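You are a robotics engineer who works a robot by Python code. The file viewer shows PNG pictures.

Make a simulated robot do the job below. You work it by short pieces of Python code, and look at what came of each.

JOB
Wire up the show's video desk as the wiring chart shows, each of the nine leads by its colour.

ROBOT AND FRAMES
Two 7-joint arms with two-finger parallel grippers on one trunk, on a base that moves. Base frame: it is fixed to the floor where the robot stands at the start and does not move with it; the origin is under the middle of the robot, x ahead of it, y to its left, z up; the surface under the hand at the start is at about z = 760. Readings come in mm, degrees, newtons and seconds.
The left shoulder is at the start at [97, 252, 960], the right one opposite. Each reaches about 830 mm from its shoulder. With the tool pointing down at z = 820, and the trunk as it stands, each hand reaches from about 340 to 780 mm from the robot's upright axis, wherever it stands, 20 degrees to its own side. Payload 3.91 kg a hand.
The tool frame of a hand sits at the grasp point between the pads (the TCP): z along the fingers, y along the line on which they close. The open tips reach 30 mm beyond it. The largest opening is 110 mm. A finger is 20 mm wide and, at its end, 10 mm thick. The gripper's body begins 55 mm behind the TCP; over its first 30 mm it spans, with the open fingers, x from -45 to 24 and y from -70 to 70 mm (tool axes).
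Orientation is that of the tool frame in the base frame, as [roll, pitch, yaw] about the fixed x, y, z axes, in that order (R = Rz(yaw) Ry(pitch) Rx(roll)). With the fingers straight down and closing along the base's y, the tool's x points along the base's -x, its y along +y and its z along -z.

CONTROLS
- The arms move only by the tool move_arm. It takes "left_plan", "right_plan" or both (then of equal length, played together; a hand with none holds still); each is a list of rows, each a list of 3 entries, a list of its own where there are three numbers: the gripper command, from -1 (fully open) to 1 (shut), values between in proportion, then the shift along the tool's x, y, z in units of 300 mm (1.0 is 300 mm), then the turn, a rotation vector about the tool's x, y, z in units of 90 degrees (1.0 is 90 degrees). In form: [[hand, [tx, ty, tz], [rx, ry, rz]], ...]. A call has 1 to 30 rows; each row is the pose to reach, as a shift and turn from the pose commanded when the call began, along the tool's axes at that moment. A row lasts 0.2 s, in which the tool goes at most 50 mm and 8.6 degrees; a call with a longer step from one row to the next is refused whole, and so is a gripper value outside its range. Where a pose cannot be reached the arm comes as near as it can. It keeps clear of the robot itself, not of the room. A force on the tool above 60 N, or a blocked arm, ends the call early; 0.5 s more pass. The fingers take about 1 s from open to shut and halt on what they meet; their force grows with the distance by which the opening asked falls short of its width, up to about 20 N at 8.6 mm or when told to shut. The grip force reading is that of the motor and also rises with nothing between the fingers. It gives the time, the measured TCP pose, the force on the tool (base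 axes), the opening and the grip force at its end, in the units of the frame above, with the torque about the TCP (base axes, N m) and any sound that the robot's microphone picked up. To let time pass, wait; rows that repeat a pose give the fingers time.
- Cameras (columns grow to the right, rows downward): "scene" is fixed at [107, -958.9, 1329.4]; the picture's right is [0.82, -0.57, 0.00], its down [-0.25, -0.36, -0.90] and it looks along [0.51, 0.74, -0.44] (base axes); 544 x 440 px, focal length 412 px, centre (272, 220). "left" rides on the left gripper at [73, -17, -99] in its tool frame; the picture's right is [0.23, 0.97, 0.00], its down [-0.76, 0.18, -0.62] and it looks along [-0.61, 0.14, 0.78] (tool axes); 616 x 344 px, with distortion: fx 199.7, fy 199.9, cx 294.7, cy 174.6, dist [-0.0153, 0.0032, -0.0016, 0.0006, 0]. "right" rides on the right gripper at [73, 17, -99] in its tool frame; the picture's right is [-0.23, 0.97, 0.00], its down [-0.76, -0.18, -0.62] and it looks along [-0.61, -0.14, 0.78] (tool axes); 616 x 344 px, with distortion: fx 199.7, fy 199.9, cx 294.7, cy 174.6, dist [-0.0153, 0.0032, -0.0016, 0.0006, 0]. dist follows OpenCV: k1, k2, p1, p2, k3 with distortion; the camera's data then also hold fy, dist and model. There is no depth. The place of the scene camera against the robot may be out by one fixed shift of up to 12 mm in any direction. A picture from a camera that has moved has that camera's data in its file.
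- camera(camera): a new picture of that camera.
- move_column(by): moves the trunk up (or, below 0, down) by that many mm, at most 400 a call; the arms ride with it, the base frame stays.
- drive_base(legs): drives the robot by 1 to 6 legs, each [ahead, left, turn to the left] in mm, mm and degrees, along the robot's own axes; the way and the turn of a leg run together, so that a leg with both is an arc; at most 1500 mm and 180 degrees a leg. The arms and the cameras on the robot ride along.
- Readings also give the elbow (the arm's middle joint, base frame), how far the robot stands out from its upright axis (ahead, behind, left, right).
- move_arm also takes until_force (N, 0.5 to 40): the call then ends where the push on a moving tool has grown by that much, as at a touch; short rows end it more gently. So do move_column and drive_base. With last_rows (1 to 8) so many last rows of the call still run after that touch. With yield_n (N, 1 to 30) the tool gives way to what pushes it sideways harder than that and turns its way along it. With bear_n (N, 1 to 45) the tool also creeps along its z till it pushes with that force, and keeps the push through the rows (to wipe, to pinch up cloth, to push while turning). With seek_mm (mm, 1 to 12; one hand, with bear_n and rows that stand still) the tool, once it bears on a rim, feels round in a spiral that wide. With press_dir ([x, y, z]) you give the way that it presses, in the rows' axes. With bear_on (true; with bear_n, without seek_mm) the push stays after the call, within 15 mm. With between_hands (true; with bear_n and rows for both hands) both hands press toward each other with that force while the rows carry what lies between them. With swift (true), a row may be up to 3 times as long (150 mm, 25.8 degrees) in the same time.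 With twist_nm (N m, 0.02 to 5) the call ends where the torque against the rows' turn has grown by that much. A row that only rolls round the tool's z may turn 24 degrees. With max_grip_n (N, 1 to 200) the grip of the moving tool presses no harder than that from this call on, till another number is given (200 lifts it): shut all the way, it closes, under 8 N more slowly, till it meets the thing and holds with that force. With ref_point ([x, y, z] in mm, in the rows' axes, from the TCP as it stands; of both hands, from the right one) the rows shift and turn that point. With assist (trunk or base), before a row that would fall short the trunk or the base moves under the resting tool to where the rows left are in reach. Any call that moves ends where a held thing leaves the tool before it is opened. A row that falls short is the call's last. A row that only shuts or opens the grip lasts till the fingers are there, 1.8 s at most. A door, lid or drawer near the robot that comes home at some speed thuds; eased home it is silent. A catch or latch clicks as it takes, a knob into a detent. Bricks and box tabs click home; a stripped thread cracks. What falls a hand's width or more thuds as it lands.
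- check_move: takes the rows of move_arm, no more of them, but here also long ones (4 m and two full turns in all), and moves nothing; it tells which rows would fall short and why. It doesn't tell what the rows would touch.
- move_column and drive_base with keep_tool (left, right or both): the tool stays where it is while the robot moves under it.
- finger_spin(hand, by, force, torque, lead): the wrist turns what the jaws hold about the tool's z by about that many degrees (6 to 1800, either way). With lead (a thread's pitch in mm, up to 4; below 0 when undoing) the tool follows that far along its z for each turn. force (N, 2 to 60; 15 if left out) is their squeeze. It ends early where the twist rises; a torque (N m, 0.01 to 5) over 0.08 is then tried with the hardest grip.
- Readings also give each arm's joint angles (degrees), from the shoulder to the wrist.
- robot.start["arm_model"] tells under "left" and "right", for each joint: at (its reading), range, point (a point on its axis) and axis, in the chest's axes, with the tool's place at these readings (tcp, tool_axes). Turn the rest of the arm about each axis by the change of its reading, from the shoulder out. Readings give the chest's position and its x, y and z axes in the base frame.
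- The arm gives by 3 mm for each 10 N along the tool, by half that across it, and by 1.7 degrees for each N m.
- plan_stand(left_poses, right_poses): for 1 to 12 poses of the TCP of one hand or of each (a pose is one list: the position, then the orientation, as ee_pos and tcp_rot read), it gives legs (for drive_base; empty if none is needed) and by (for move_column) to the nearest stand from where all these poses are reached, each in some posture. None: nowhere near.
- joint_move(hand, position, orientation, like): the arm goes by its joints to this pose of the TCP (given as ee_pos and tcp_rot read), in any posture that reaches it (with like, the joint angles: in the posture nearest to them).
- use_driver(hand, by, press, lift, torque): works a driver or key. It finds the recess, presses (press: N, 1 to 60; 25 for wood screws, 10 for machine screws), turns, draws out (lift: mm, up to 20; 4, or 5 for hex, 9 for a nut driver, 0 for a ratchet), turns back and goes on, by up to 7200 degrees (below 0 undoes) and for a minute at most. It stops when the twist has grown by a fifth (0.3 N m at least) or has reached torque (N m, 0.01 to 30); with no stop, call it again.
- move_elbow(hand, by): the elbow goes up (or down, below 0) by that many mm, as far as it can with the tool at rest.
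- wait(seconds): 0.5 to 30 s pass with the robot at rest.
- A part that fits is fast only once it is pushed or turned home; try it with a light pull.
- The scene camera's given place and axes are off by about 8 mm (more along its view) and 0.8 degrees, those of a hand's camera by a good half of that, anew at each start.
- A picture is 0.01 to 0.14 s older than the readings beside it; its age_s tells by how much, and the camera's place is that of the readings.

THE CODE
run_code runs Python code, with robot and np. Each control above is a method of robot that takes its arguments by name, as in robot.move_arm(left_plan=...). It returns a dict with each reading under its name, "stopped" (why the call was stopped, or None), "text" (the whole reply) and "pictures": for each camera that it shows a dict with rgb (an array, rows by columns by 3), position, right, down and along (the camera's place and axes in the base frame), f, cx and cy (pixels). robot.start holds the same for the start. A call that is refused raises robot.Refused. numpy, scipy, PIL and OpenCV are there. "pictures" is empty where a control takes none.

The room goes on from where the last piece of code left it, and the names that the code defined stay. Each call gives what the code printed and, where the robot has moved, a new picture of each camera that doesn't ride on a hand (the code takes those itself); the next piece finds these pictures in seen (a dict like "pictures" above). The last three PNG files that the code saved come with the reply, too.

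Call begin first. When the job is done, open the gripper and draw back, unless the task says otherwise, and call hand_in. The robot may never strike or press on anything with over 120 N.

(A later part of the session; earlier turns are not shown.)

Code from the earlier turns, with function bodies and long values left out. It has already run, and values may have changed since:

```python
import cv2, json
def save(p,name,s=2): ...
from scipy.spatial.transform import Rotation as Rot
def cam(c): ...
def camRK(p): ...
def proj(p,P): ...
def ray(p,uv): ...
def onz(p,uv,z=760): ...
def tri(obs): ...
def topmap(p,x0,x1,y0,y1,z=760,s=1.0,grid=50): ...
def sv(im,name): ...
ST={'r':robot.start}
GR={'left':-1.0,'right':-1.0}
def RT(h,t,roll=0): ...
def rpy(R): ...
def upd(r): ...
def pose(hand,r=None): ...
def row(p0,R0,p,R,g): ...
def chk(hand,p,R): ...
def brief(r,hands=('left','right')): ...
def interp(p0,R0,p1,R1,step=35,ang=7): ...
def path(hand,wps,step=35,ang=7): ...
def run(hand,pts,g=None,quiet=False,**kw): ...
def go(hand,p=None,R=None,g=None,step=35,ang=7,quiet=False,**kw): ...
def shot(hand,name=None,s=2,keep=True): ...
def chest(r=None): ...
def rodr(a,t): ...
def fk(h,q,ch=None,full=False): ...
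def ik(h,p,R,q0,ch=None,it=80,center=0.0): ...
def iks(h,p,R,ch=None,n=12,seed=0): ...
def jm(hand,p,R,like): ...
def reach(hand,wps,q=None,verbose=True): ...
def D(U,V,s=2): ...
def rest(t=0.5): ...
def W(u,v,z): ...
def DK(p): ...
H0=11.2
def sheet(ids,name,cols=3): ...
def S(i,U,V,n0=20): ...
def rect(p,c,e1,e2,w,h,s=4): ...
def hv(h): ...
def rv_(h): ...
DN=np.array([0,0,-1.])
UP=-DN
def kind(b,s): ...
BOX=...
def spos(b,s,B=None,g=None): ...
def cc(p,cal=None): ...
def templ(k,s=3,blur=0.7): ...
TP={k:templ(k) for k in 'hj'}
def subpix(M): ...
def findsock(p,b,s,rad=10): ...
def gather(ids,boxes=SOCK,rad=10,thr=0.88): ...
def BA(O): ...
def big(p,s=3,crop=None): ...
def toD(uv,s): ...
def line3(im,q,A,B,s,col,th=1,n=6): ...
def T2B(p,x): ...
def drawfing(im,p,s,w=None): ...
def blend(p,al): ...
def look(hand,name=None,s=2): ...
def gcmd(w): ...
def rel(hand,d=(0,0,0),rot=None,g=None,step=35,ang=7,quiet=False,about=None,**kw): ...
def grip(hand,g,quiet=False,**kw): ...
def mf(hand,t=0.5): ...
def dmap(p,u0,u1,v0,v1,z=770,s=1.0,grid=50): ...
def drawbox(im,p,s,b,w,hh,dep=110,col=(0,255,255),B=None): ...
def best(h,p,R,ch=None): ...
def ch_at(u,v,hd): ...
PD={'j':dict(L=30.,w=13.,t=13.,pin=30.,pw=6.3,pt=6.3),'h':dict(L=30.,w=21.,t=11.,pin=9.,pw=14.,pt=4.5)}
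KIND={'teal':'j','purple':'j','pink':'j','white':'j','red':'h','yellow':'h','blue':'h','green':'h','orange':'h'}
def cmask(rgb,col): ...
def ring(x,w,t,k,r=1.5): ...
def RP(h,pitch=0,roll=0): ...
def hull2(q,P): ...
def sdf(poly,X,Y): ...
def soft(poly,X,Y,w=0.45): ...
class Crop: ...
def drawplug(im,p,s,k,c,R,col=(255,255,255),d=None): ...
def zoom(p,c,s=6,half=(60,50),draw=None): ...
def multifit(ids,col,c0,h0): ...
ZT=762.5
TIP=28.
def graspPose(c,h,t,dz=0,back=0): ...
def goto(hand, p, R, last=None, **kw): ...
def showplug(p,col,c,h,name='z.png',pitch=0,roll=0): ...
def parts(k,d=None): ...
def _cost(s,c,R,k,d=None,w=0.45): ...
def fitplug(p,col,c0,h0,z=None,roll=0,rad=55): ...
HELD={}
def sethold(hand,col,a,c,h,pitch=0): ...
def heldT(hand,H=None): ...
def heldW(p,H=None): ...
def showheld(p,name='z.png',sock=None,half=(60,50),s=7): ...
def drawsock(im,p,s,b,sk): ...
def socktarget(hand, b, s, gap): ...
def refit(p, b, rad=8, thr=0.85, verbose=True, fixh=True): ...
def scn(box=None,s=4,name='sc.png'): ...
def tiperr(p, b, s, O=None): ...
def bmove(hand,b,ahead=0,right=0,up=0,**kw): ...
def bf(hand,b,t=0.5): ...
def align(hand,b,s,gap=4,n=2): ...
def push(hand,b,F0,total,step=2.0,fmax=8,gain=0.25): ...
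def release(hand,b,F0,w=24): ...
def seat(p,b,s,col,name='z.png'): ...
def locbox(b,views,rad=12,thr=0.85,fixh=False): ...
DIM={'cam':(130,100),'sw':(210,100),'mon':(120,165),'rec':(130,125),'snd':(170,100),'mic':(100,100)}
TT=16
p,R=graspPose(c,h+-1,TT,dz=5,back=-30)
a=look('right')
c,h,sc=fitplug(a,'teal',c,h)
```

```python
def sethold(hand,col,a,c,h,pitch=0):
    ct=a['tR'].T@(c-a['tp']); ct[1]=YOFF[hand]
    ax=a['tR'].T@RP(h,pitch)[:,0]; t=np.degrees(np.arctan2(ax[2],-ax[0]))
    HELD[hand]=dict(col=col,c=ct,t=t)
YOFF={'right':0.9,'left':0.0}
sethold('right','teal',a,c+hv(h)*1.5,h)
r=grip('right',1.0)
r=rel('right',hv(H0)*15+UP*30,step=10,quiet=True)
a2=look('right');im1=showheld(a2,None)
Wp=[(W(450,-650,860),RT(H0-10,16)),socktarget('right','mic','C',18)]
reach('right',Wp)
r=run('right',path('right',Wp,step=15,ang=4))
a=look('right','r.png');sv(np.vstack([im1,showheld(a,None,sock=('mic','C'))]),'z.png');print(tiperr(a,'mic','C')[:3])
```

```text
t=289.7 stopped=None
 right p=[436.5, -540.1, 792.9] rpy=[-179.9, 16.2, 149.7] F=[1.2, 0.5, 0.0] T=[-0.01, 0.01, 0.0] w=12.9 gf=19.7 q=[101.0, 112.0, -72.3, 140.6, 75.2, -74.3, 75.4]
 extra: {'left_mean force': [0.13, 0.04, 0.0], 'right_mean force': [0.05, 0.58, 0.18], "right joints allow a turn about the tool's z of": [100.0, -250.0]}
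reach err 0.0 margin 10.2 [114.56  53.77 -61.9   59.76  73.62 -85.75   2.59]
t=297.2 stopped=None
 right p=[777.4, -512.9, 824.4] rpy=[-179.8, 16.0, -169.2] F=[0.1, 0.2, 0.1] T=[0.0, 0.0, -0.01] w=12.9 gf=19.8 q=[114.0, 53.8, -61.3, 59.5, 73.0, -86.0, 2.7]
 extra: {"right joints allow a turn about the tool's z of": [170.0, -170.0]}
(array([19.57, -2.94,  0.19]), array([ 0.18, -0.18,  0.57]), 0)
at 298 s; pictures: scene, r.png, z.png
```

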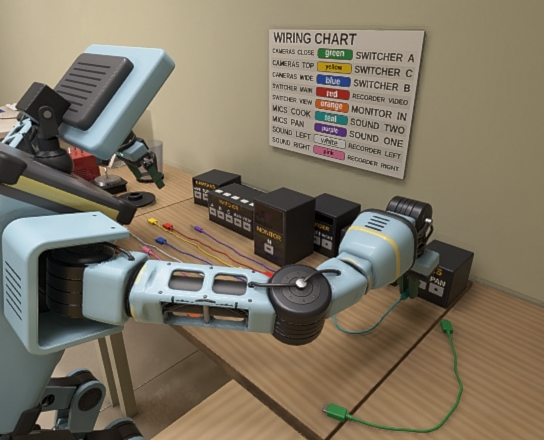

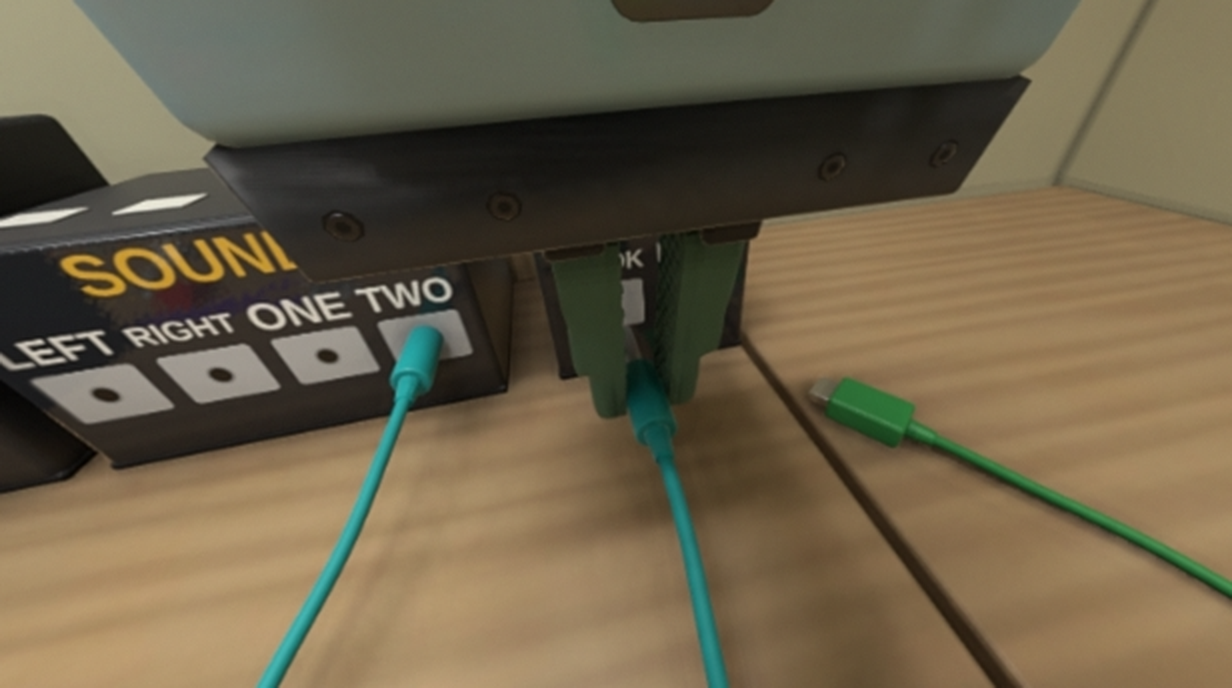

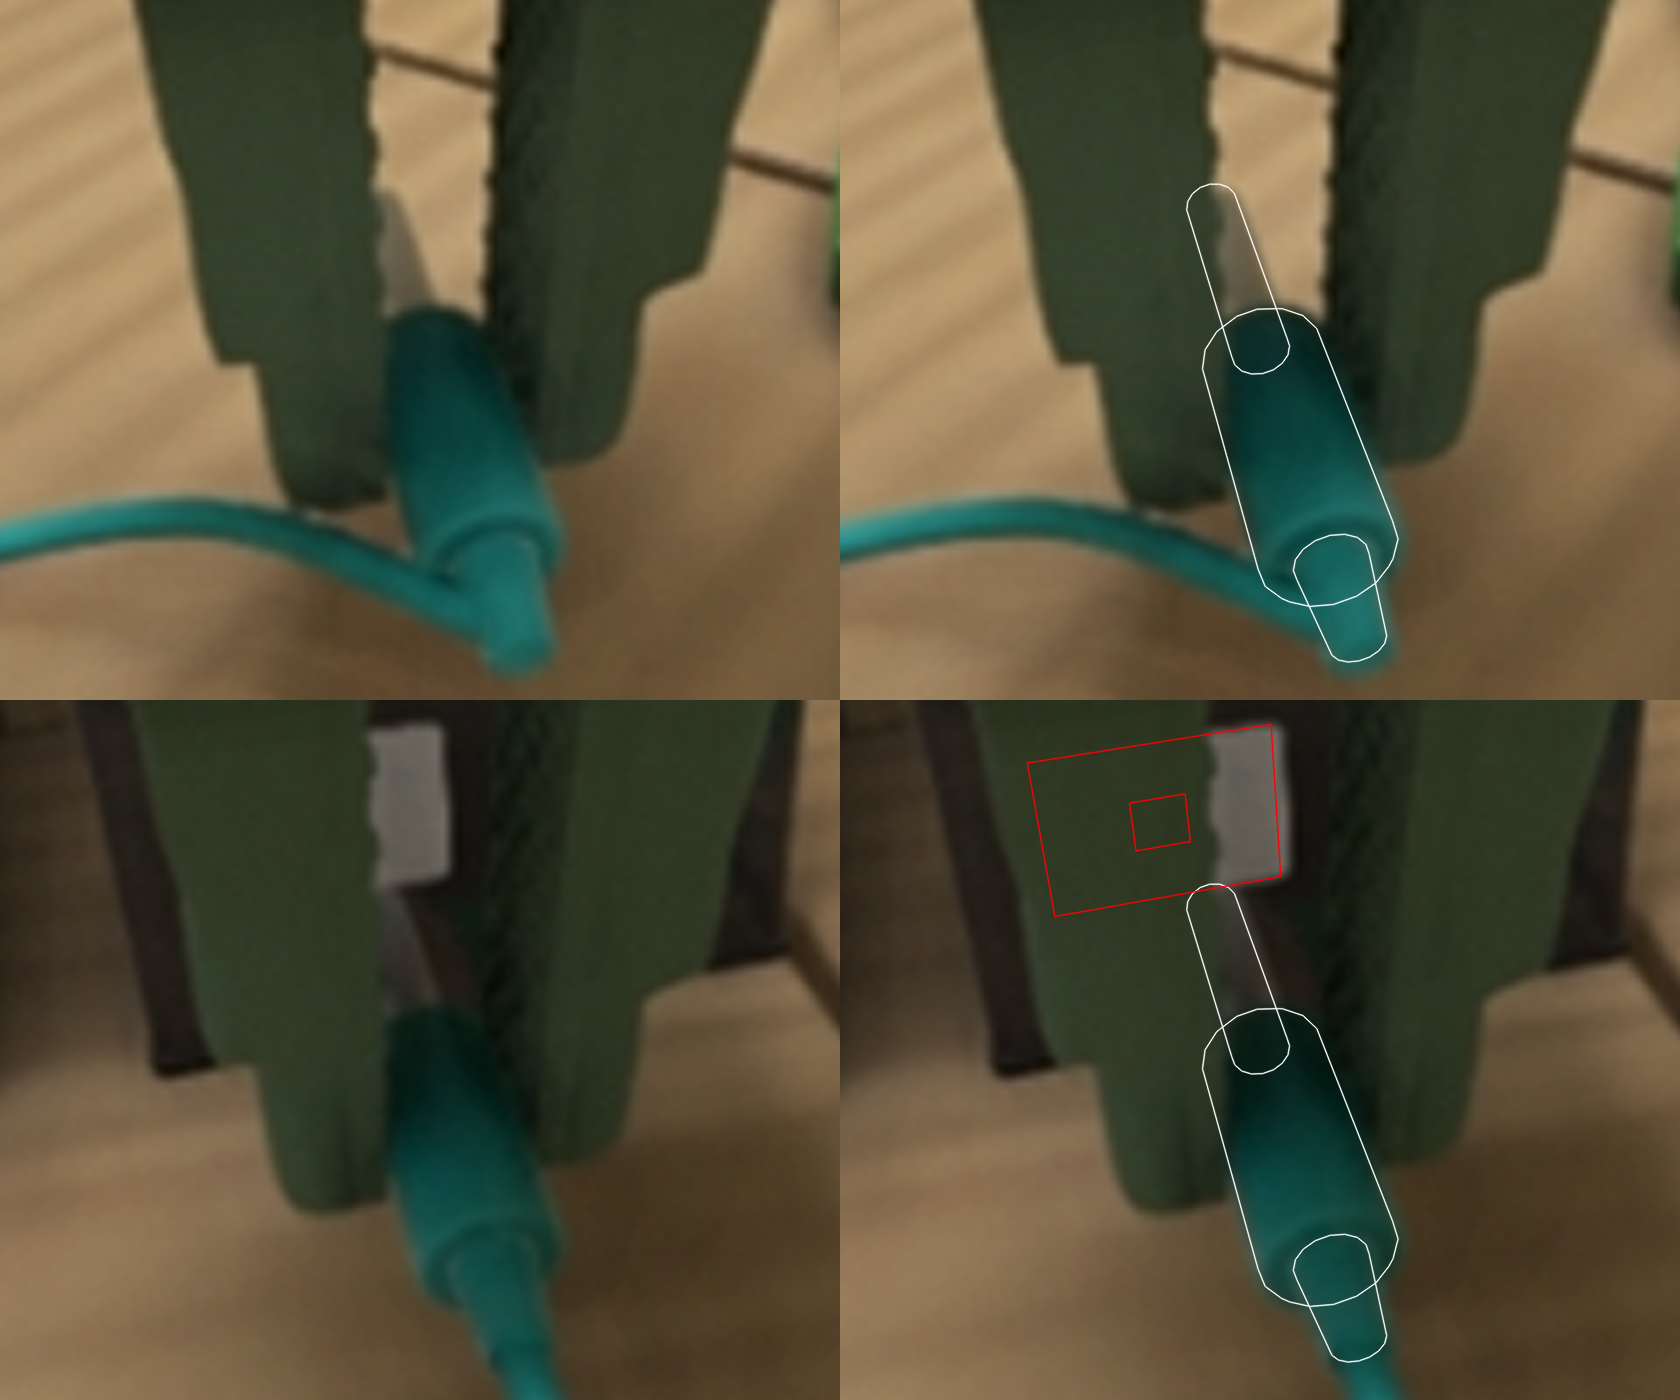

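```python
def occl(p,s=1):
    q=cc(p);m=np.zeros((344,616),np.uint8);w=p['w']
    def fill(P): cv2.fillConvexPoly(m,np.round(hull2(q,P)*16).astype(np.int32),1,cv2.LINE_8,4)
    y0=YOFF[p['hand']]
    for sg in(-1,1):
        P=[(x,y0+sg*(w/2+y),z) for x in(-11,11) for y,z in((-.5,30),(12,30),(17,8),(24,-55),(-.5,-55))]
        fill(p['tp']+np.array(P)@p['tR'].T)
    fill(p['tp']+np.array([(x,y,z) for x in(-45,25) for y in(-72,72) for z in(-50,-85)])@p['tR'].T)
    if p['hand'] in HELD:
        c,R=heldW(p)
        for P in parts(KIND[HELD[p['hand']]['col']]): fill(c+P@R.T)
    return cv2.dilate(m,np.ones((3,3),np.uint8))
def findpart(p,b,s,rad=5):
    q=cc(p);c=spos(b,s);e1=rv_(BOX[b][2]);T=TP[kind(b,s)]
    I=rect(q,c,e1,DN,38+2*rad,29+2*rad,3).min(axis=2).astype(np.float32)
    q2=dict(q);q2['rgb']=(1-occl(p)).astype(np.float32)
    w=(rect(q2,c,e1,DN,38+2*rad,29+2*rad,3)>0.9).astype(np.float32)
    cr=lambda A,B:cv2.matchTemplate(A.astype(np.float32),B.astype(np.float32),cv2.TM_CCORR).astype(float)
    one=np.ones_like(T);n=cr(w,one)+1e-6
    sI,sII,sT,sTT,sIT=cr(w*I,one),cr(w*I*I,one),cr(w,T),cr(w,T*T),cr(w*I,T)
    M=(sIT-sI*sT/n)/np.sqrt(np.maximum((sII-sI*sI/n)*(sTT-sT*sT/n),1e-6))
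    i,j,sc=subpix(M);off=np.array([i/3-rad,j/3-rad])
    return off,sc,n[int(j),int(i)]/T.size
def tiperr(p,b,s,O=None):
    O=refit(p,b,verbose=False) if O is None else O
    if O: off=np.mean([o[3] for o in O],0);m=len(O)
    else:
        off,sc,fr=findpart(p,b,s);m='part %.2f %.2f'%(sc,fr)
        if sc<0.85: off=np.zeros(2)
    e=rv_(BOX[b][2]);f=hv(BOX[b][2])
    sk=spos(b,s)+e*off[0]+DN*off[1]
    c,R=heldW(p);tip=c+R[:,0]*(15+PD[KIND[HELD[p['hand']]['col']]]['pin'])
    d=sk-tip
    ang=Rot.from_matrix(RP(BOX[b][2])@R.T).as_rotvec(degrees=True)
    return np.array([d@f,d@e,d[2]]),ang,m,tip
print(findpart(a,'mic','C'));refit(a,'snd')
HELD['right']['t']-=1.0   # the pin shows a little lower than the model
a,d=align('right','mic','C');showheld(a,sock=('mic','C'));refit(a,'snd');
```

```text
(array([1.65, 0.16]), np.float64(0.9842649842177332), np.float64(0.18148820336761445))
[('L', 0.98, array([ 1.4 , -0.07])), ('R', 0.98, array([ 1.36, -0.07])), ('1', 0.99, array([ 1.37, -0.08]))]
err [19.59 -1.27 -0.7 ] ang [-0.01  0.8   0.57] plates part 0.98 0.18
err [ 3.15  0.61 -0.13] ang [-0.3   0.41 -0.31] plates part 0.91 0.15
err [ 4.87  0.3  -0.19] ang [-0.36  0.41 -0.26] plates part 0.94 0.16
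[('R', 0.98, array([0.17, 0.24])), ('1', 0.98, array([0.19, 0.23]))]
at 301 s; pictures: scene, z.png
```

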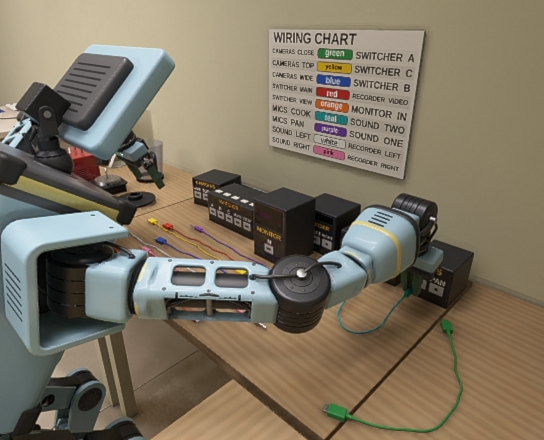

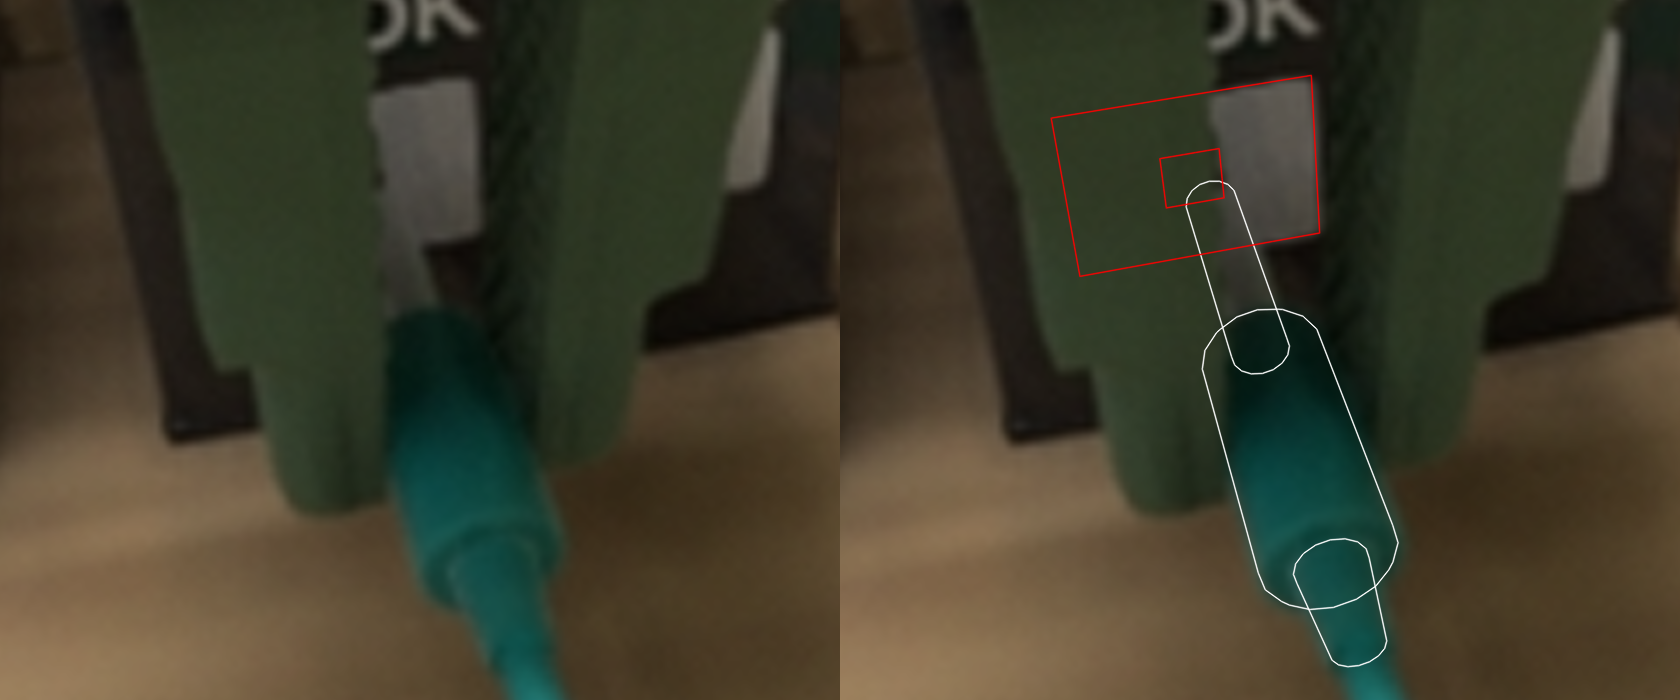

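```python
HELD['right']['t']+=1.5
F0=bf('right','mic')
r=bmove('right','mic',d[0]+6,step=1.5,until_force=3,quiet=True)
a=look('right');print(tiperr(a,'mic','C')[:3])
F=push('right','mic',F0,26,fmax=13)
a=look('right');print(tiperr(a,'mic','C')[:3]);showheld(a,sock=('mic','C'));
```

```text
t=302.9 stopped=stopped in row 7 (right hand): the force on the tool changed by as much as was asked; the commanded pose now lies on the row's line, as far along as the tool got
 right p=[797.0, -508.5, 826.3] rpy=[179.6, 15.7, -168.5] F=[-1.4, 1.0, 0.9] T=[0.03, 0.01, 0.05] w=12.9 gf=20.2 q=[116.3, 48.5, -61.2, 49.8, 71.9, -85.7, -2.5]
 extra: {"right joints allow a turn about the tool's z of": [180.0, -170.0], 'stopped in row 7 (right hand)': "the force on the tool changed by as much as was asked; the commanded pose now lies on the row's line, as far along as the tool got"}
(array([-0.11,  0.38,  0.49]), array([-0.13, -1.07, -0.37]), 'part 0.94 0.14')
cmd 2.0 moved [ 0.29  0.06 -0.3 ] F [-3.   -1.55  0.87] w 12.9 
cmd 4.0 moved [ 2.9  -0.24  0.  ] F [-0.14 -2.    0.73] w 12.9 
cmd 6.0 moved [ 4.04  0.19 -0.6 ] F [-0.89 -1.94  2.04] w 12.8 
cmd 8.0 moved [ 8.28 -0.6  -0.2 ] F [ 0.4  -0.87  0.41] w 12.8 
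cmd 10.0 moved [ 9.18 -1.04  0.5 ] F [-1.57 -0.74  0.64] w 12.8 
cmd 12.0 moved [10.37 -1.92 -0.3 ] F [-4.18 -0.98  0.27] w 12.8 
cmd 14.0 moved [11.94 -0.59  0.7 ] F [-2.96 -0.94  0.09] w 12.8 
cmd 16.0 moved [14.83 -0.22 -0.9 ] F [-2.94 -0.52  0.58] w 12.8 
cmd 18.0 moved [16.39 -0.93 -0.2 ] F [-2.93 -0.07  0.01] w 12.8 
cmd 20.0 moved [16.81 -0.44  0.4 ] F [-5.96 -0.89 -1.05] w 12.8 
cmd 22.0 moved [19.08 -0.6   0.5 ] F [-8.96  0.11  0.53] w 12.8 
cmd 24.0 moved [19.43 -0.33  1.  ] F [-12.9   -2.63   0.35] w 12.8 
cmd 25.0 moved [21.34 -0.66  0.4 ] F [-12.84  -1.56   0.35] w 12.8 
cmd 26.0 moved [21.33 -1.68  0.4 ] F [-10.02  -0.03   0.72] w 12.8 
(array([-22.67,   0.74,  -0.  ]), array([ 0.23, -1.88, -0.09]), 'part -1.00 0.03')
at 318 s; pictures: scene, z.png
```

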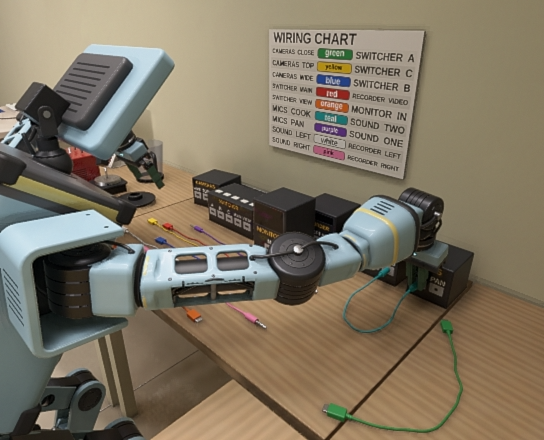

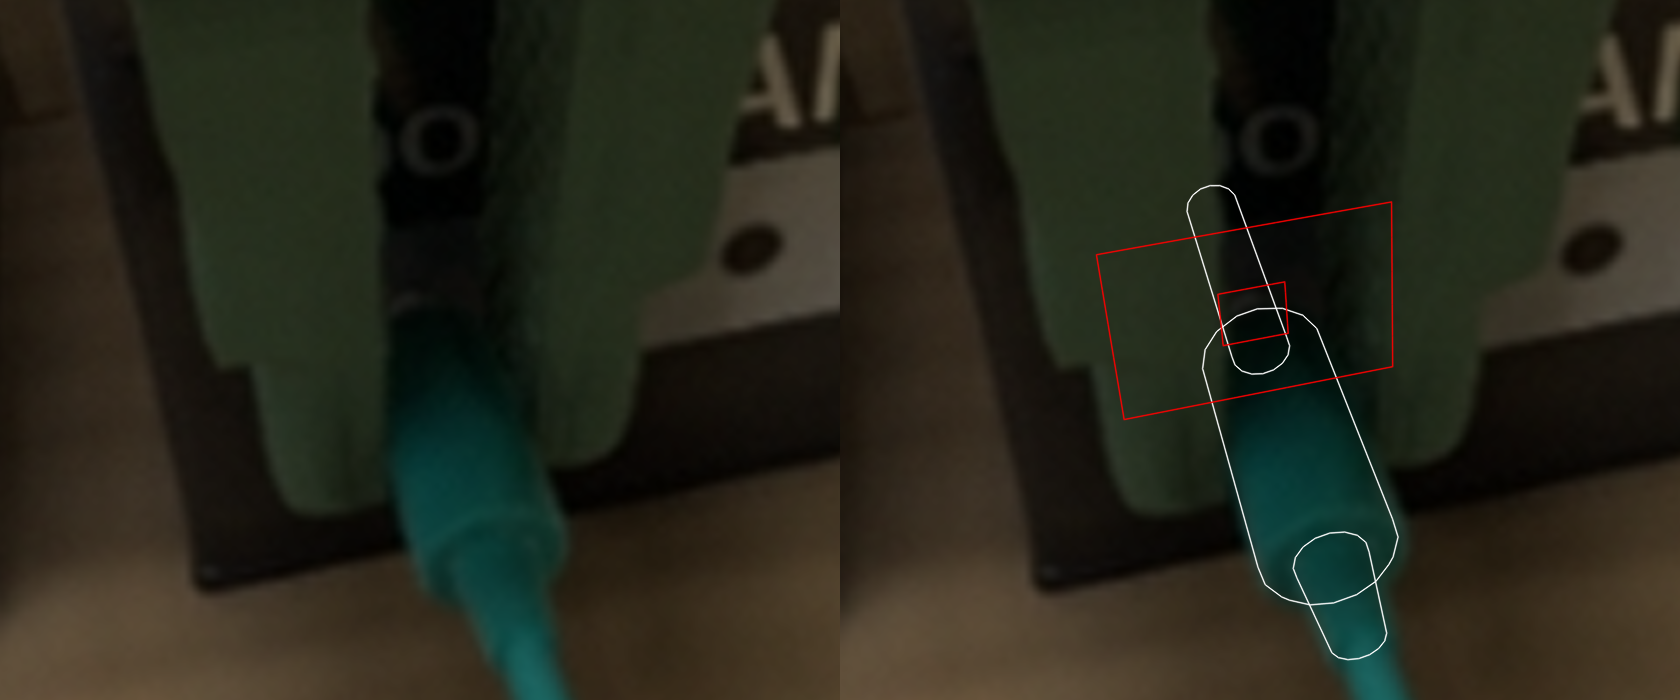

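```python
def unload(hand,b,F0):
    for k in range(4):
        F=bf(hand,b)-F0
        if np.abs(F).max()<1.5: break
        bmove(hand,b,np.clip(F[0]*0.25,-3,3),F[1]*0.2,F[2]*0.2,quiet=True)
    return F
def regrip(hand,b,F0,back,w=20):
    print(unload(hand,b,F0));grip(hand,gcmd(w),quiet=True)
    bmove(hand,b,-back,quiet=True);r=grip(hand,1.0,quiet=True)
    H=HELD[hand];H['c']=H['c']+heldT(hand)[1][:,0]*back
    print('regripped, width',r[hand+'_width'],bf(hand,b)-F0)
regrip('right','mic',F0,9)
F=push('right','mic',F0,15,fmax=13.5)
a=look('right');print(tiperr(a,'mic','C')[:3]);showheld(a,sock=('mic','C'));
```

```text
[ 0.72  2.05 -0.57]
regripped, width 12.8 [0.69 1.47 0.23]
cmd 2.0 moved [ 0.94 -0.63 -0.1 ] F [-4.02  0.39  1.29] w 12.8 
cmd 4.0 moved [ 1.14 -0.59  0.3 ] F [-9.33  0.62  0.62] w 12.7 
cmd 6.0 moved [2.75 0.03 0.  ] F [-10.59  -1.1   -0.43] w 12.7 
cmd 7.0 moved [ 3.02 -0.32 -0.5 ] F [-10.6   -0.11   0.04] w 12.7 
cmd 8.0 moved [ 6.73 -1.01  0.1 ] F [-9.8   0.47  0.55] w 12.7 
cmd 9.0 moved [ 6.94 -1.07  0.2 ] F [-10.27   1.35  -0.51] w 12.7 
cmd 10.0 moved [ 8.67 -0.52  0.8 ] F [-9.5   0.35  0.3 ] w 12.7 {'heard': 'snap'}
cmd 12.0 moved [9.53 0.26 0.5 ] F [-12.72  -0.81  -0.68] w 12.7 
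cmd 13.0 moved [9.67 0.59 0.6 ] F [-17.25  -1.01   0.77] w 12.7 
(array([-30.48,   3.26,   1.21]), array([ 0.28, -2.33, -0.08]), 'part 0.98 0.02')
at 334 s; pictures: scene, z.png
```

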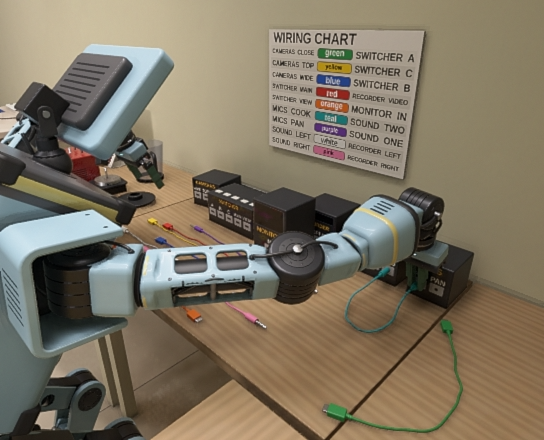

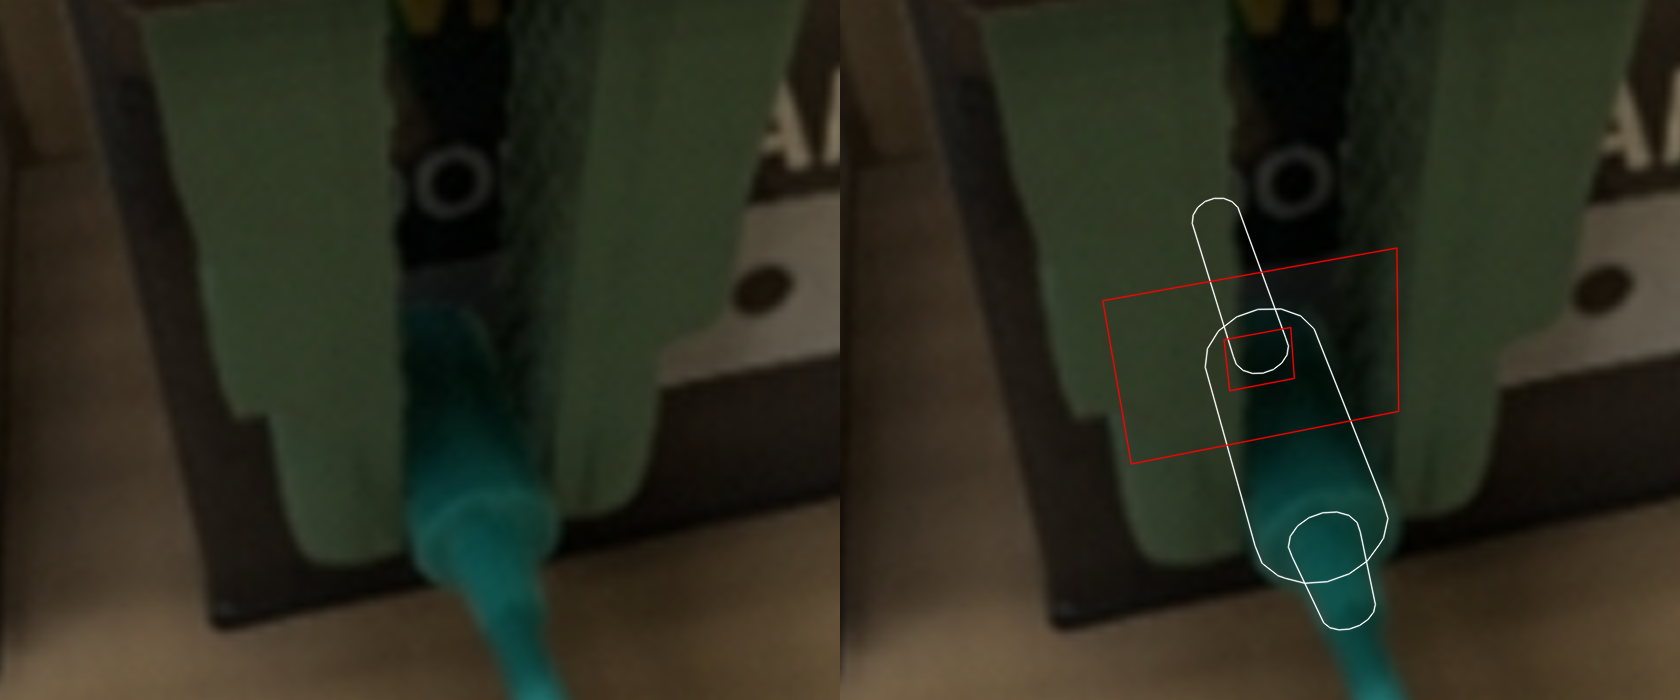

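```python
release('right','mic',F0)
r=go('right',W(650,-620,900),RT(H0+10,15),g=gcmd(100),quiet=True)
a=look('right','r.png');seat(a,'mic','C','teal');locbox('mic',[a])
q=cc(a)
for uv in[(313,282),(958,192),(205,158),(1030,80),(215,140),(1022,70),(80,0),(1080,0)]:
    v=a['tR'].T@ray(q,D(*uv));o=a['tR'].T@(q['position']-a['tp']);print(uv,o+v*(24-o[0])/v[0])
```

```text
before opening [-1.77  2.57  0.57]
mic no plates
(313, 282) [ 24.    54.39 -57.48]
(958, 192) [ 24.   -52.96 -57.52]
(205, 158) [ 24.    54.48 -75.68]
(1030, 80) [ 24.   -52.04 -75.89]
(215, 140) [ 24.    52.3  -77.36]
(1022, 70) [ 24.   -49.29 -77.33]
(80, 0) [ 24.    53.59 -88.8 ]
(1080, 0) [ 24.   -51.29 -85.12]
at 341 s; pictures: scene, r.png, z.png
```

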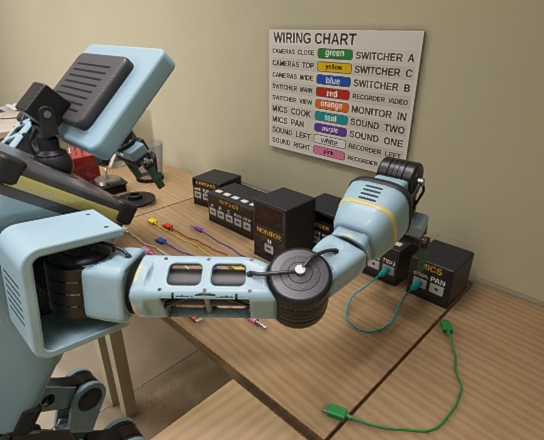

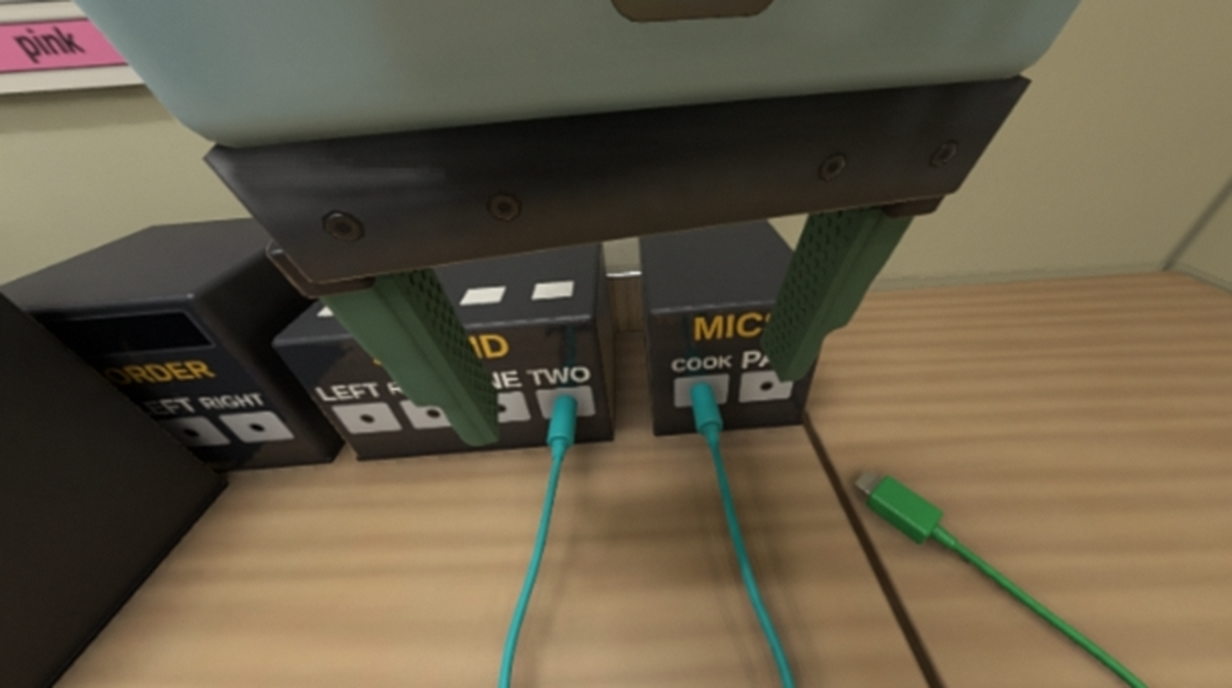

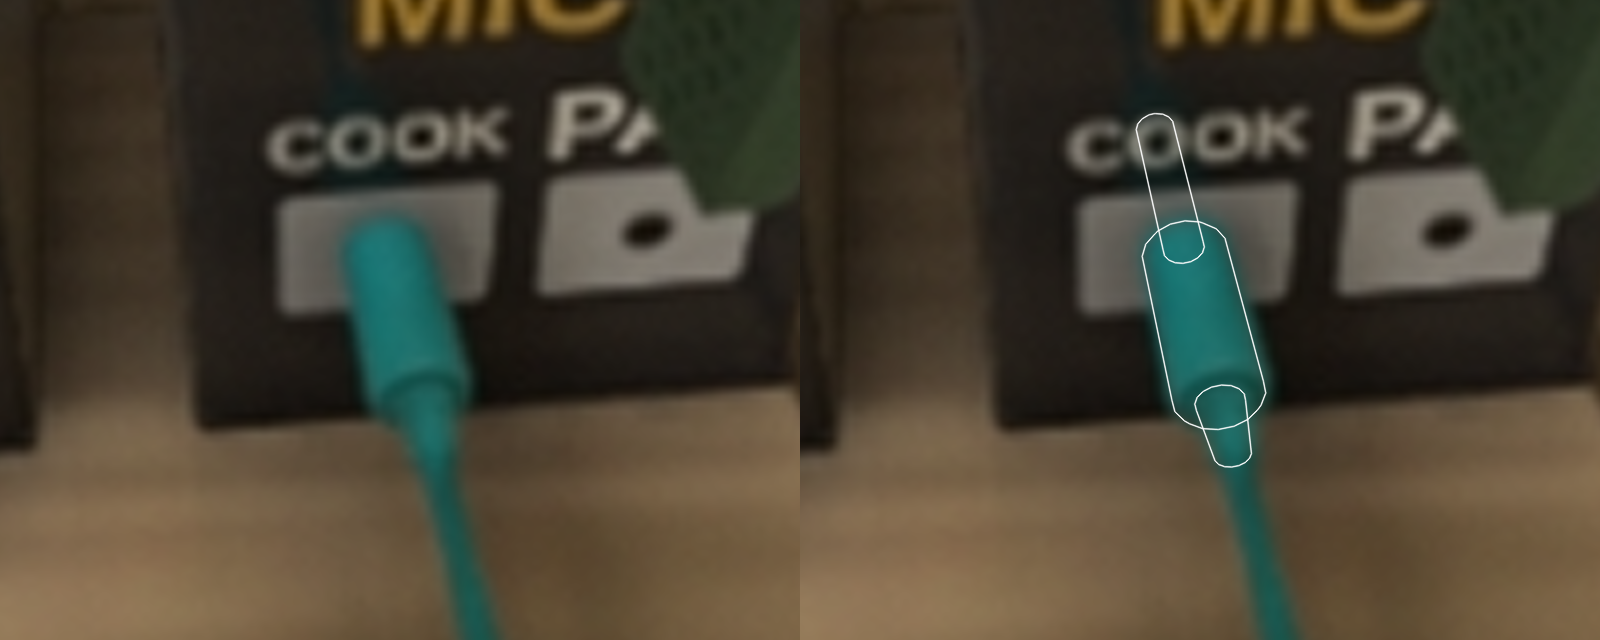

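```python
def boxdist(P,b,B=None):
    B=BOX[b] if B is None else B;w,hh=DIM[b]
    c=np.r_[B[:2],ZT+hh/2]+hv(B[2])*57.5
    Q=np.abs((P-c)@RP(B[2]))-np.array([57.5,w/2,hh/2])
    return np.linalg.norm(np.maximum(Q,0),axis=1)+np.minimum(Q.max(1),0)
def handpts(hand,w=30):
    L=[]
    hw=max(54,w/2+18)
    for z in(-57,-70,-85,-105,-130):
        for x in np.linspace(-45,24,5):
            for y in np.linspace(-1,1,7): L.append((x,y*(hw if z>-80 else 56),z,0))
    for sg in(-1,1):
        for z,t in((27,10),(10,13),(-10,16),(-30,19),(-50,22)):
            for x in(-10,10):
                for y in(0,t): L.append((x,sg*(w/2+y),z,0))
    L.append((79,19 if hand=='right' else -15,-107,32));L.append((50,0,-130,25))
    L+= [(0,0,-150,40),(0,0,-190,55)]
    return np.array(L,float)
def clear(hand,p,R,q=None,w=30,skip=(),parts_=False):
    H=handpts(hand,w);P=p+H[:,:3]@R.T;rad=H[:,3];lab=['hand']*len(P)
    if q is not None:
        pts=fk(hand,q,full=True)[2];el,wr=pts[3],pts[5]
        S_=np.array([el+(wr-el)*s for s in(0,.2,.4,.55,.7,.85)]);P=np.r_[P,S_];rad=np.r_[rad,70,50,55,66,68,62];lab+=['arm']*6
    out=(1e9,None,None)
    for b in BOX:
        if b in skip: continue
        d=boxdist(P,b)-rad;i=d.argmin()
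        if d[i]<out[0]: out=(round(float(d[i]),1),b,lab[i]+(str(H[i,:3].astype(int)) if i<len(H) else ''))
    return out
def reach(hand,wps,q=None,w=30,skip=()):
    q=np.array(ST['r'][hand+'_joint angles']) if q is None else q
    worst=0;mm=999;cl=(1e9,);at=None
    for p,R in path(hand,wps,step=20):
        q,e,mg=ik(hand,p,R,q,it=25,center=0.03); worst=max(worst,e);mm=min(mm,mg)
        c=clear(hand,p,R,q,w,skip)
        if c[0]<cl[0]: cl=c;at=DK(p).round()
    print('reach err %.1f margin %.1f'%(worst,mm),'clear',cl,at,'q',q.round())
    return worst<2 and cl[0]>2
for nm,c,h in(('R',W(566,-433,769),H0-90),('R',W(566,-433,769),H0-70),('R',W(566,-433,769),H0-55),('L',W(568,-4,769),H0+90)):
    for t in(16,25):
        p,R=graspPose(c,h,t);q,e,mg=best('right',p,R);print(nm,h,t,round(e),round(mg),clear('right',p,R,q))
```

```text
R -78.8 16 0 19 (-24.2, 'mon', 'hand[  79   19 -107]')
R -78.8 25 0 16 (-24.2, 'mon', 'hand[  79   19 -107]')
R -58.8 16 0 21 (5.2, 'mon', 'hand[  24   56 -130]')
R -58.8 25 0 18 (-0.2, 'mon', 'hand[   6   56 -130]')
R -43.8 16 0 23 (14.7, 'mon', 'hand[ 24  56 -85]')
R -43.8 25 0 21 (14.5, 'mon', 'hand[ -10   56 -130]')
L 101.2 16 0 19 (18.8, 'sw', 'hand[ 24 -56 -85]')
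L 101.2 25 0 25 (18.5, 'sw', 'hand[ 24 -56 -85]')
at 341 s; pictures: none, as the robot has not moved
```

```python
def hover(hand,col,c0,h0,t,w=None,via=(),roll=0):
    w=w or PD[KIND[col]]['w']+11
    c0=np.r_[c0[:2],ZT+6]
    p,R=graspPose(c0,h0,t,dz=50)
    Wp=list(via)+[(p,R)]
    if not reach(hand,Wp+[graspPose(c0,h0,t)],w=w): print('NOT GOING'); return None,None,None
    r=run(hand,path(hand,Wp),g=gcmd(w),quiet=True)
    a=look(hand);c,h,sc=fitplug(a,col,c0,h0);print('fit',DK(c),'h %.1f sc %.2f'%(h,sc))
    if sc<0.6 or np.linalg.norm(c[:2]-c0[:2])>25: showplug(a,col,c,h); print('POOR FIT'); return a,c,h
    p,R=graspPose(c,h,t,dz=15)
    if not reach(hand,[(p,R),graspPose(c,h,t)],w=w): showplug(a,col,c,h); print('NOT GOING'); return a,c,h
    r=goto(hand,p,R,a,quiet=True,step=15)
    a=look(hand);c,h,sc=fitplug(a,col,c,h);print('fit',DK(c),'h %.1f sc %.2f'%(h,sc));showplug(a,col,c,h)
    return a,c,h
def take(hand,col,a,c,h,t,back=0,lift=30):
    p,R=graspPose(c,h,t,dz=4,back=back)
    goto(hand,p,R,a,quiet=True,step=8)
    p0,R0=pose(hand)
    r=upd(robot.move_arm(**{hand+'_plan':[row(p0,R0,p0-UP*1.5*k,R0,GR[hand]) for k in range(1,7)]},until_force=2.5))
    a=look(hand);print('touch',bool(r['stopped']),'dz %.1f'%(a['tp'][2]-(p[2]-4)))
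    k=KIND[col];tr=np.radians(t)
    zc=a['tp'][2]-(TIP*np.cos(tr)+10*np.sin(tr))+PD[k]['t']/2
    zc=(zc*2+ZT+PD[k]['t']/2)/3
    c,h2,sc=fitplug(a,col,c,h,z=zc);sethold(hand,col,a,c+hv(h)*0.7,h)
    if k=='j': HELD[hand]['t']+=1.0
    print('in tool',a['tR'].T@(c-a['tp']),'dh %.1f'%(h2-h),'ahead %.1f'%((c-a['tp'])@hv(h)))
    r=grip(hand,1.0,quiet=True);print('width',r[hand+'_width'])
    r=rel(hand,UP*lift,step=10,quiet=True)
    a=look(hand);showheld(a);print('width',ST['r'][hand+'_width'])
    return a
r=go('left',W(400,220,980),RT(H0,25),quiet=True)
a,c,h=hover('right','purple',W(568,-4,0),H0+90,25,via=[(W(500,-480,980),RT(H0+20,25)),(W(450,-200,940),RT(H0+60,25))])
```

```text
reach err 0.0 margin 18.8 clear (18.5, 'sw', 'hand[ 24 -56 -85]') [568. -13. 792.] q [119.   2. -82.  70.  90. -71. -24.]
fit [568.38  -4.68 769.  ] h 100.6 sc 0.89
reach err 0.0 margin 23.2 clear (18.7, 'sw', 'hand[-45 -54 -57]') [568. -14. 792.] q [113.   1. -73.  70.  82. -78. -24.]
fit [567.85  -4.52 769.  ] h 101.0 sc 0.82
at 350 s; pictures: scene, z.png
```

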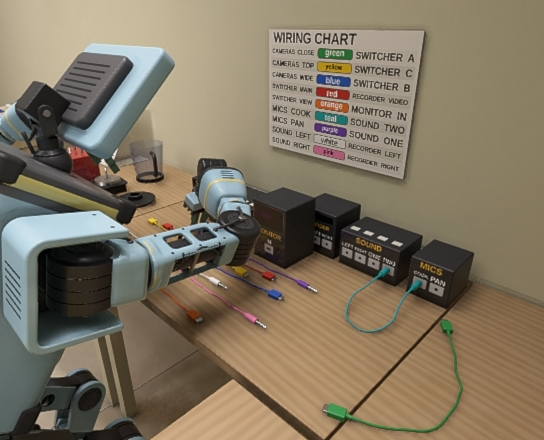

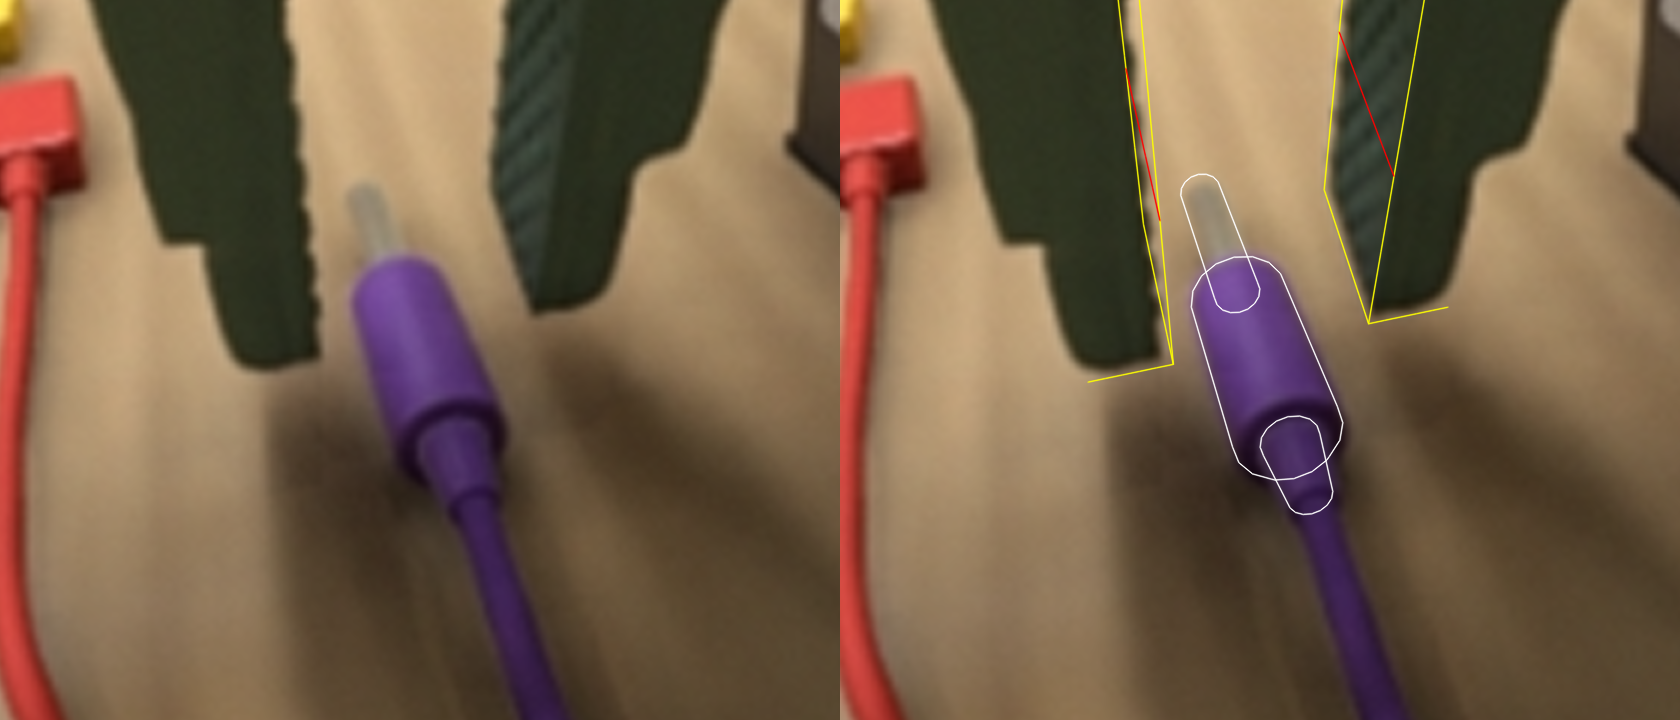

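```python
a=take('right','purple',a,c,h,25)
Wp=[(W(530,-50,930),RT(H0+80,35)),(W(520,-150,1080),RT(H0+50,55)),(W(530,-300,1180),RT(H0+20,70)),(W(540,-420,1275),RT(H0,80))]
if reach('right',Wp) and ST['r']['right_width']>11:
    r=run('right',path('right',Wp,step=18,ang=4)); r=rest(1.5)
```

```text
touch True dz -0.2
in tool [ 1.71  0.61 24.62] dh 0.1 ahead 8.8
width 12.9
width 12.8
reach err 0.0 margin 23.7 clear (31.4, 'sw', 'hand[ 24 -54 -57]') [562. -20. 836.] q [146.  50. -49. 110.  54. -91.  46.]
t=362.9 stopped=None
 right p=[610.0, -307.6, 1275.9] rpy=[179.8, 80.3, -168.9] F=[0.1, -0.1, -1.1] T=[0.01, -0.01, -0.04] w=12.8 gf=20.1 q=[141.0, 47.3, -42.0, 110.3, 50.9, -94.6, 43.1]
 extra: {"right joints allow a turn about the tool's z of": [150.0, -220.0]}
at 364 s; pictures: scene, z.png
```

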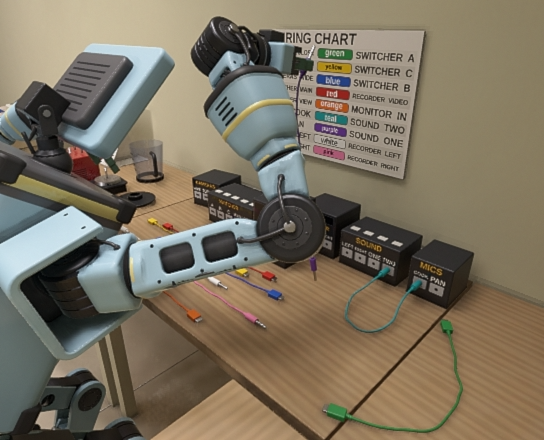

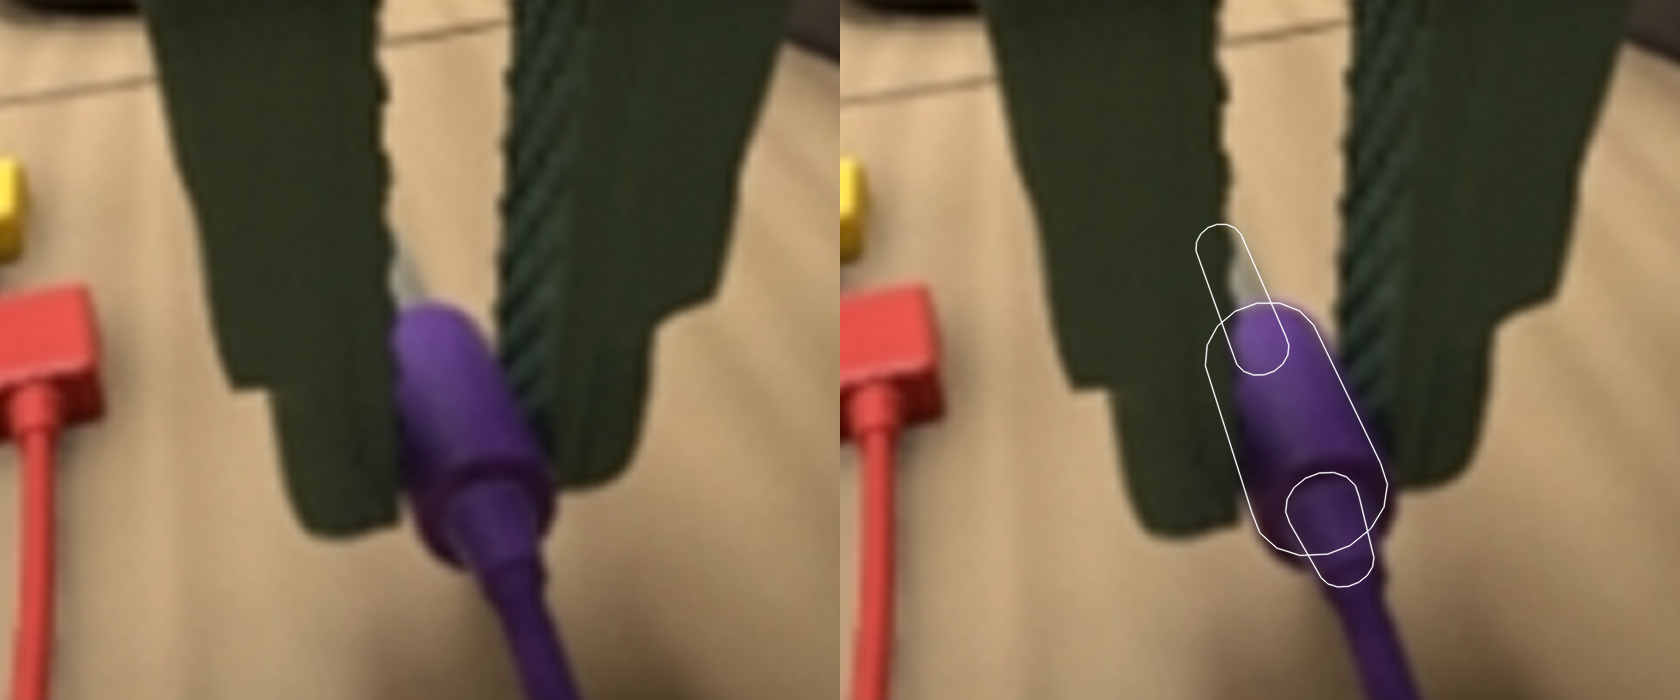

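```python
r=go('right',W(480,-690,1270),RT(H0-25,65),step=12,ang=3,quiet=True); r=rest(2)
a=look('right','r.png'); scn((230,30,460,400),3);
```

```text
at 377 s; pictures: scene, r.png, sc.png
```

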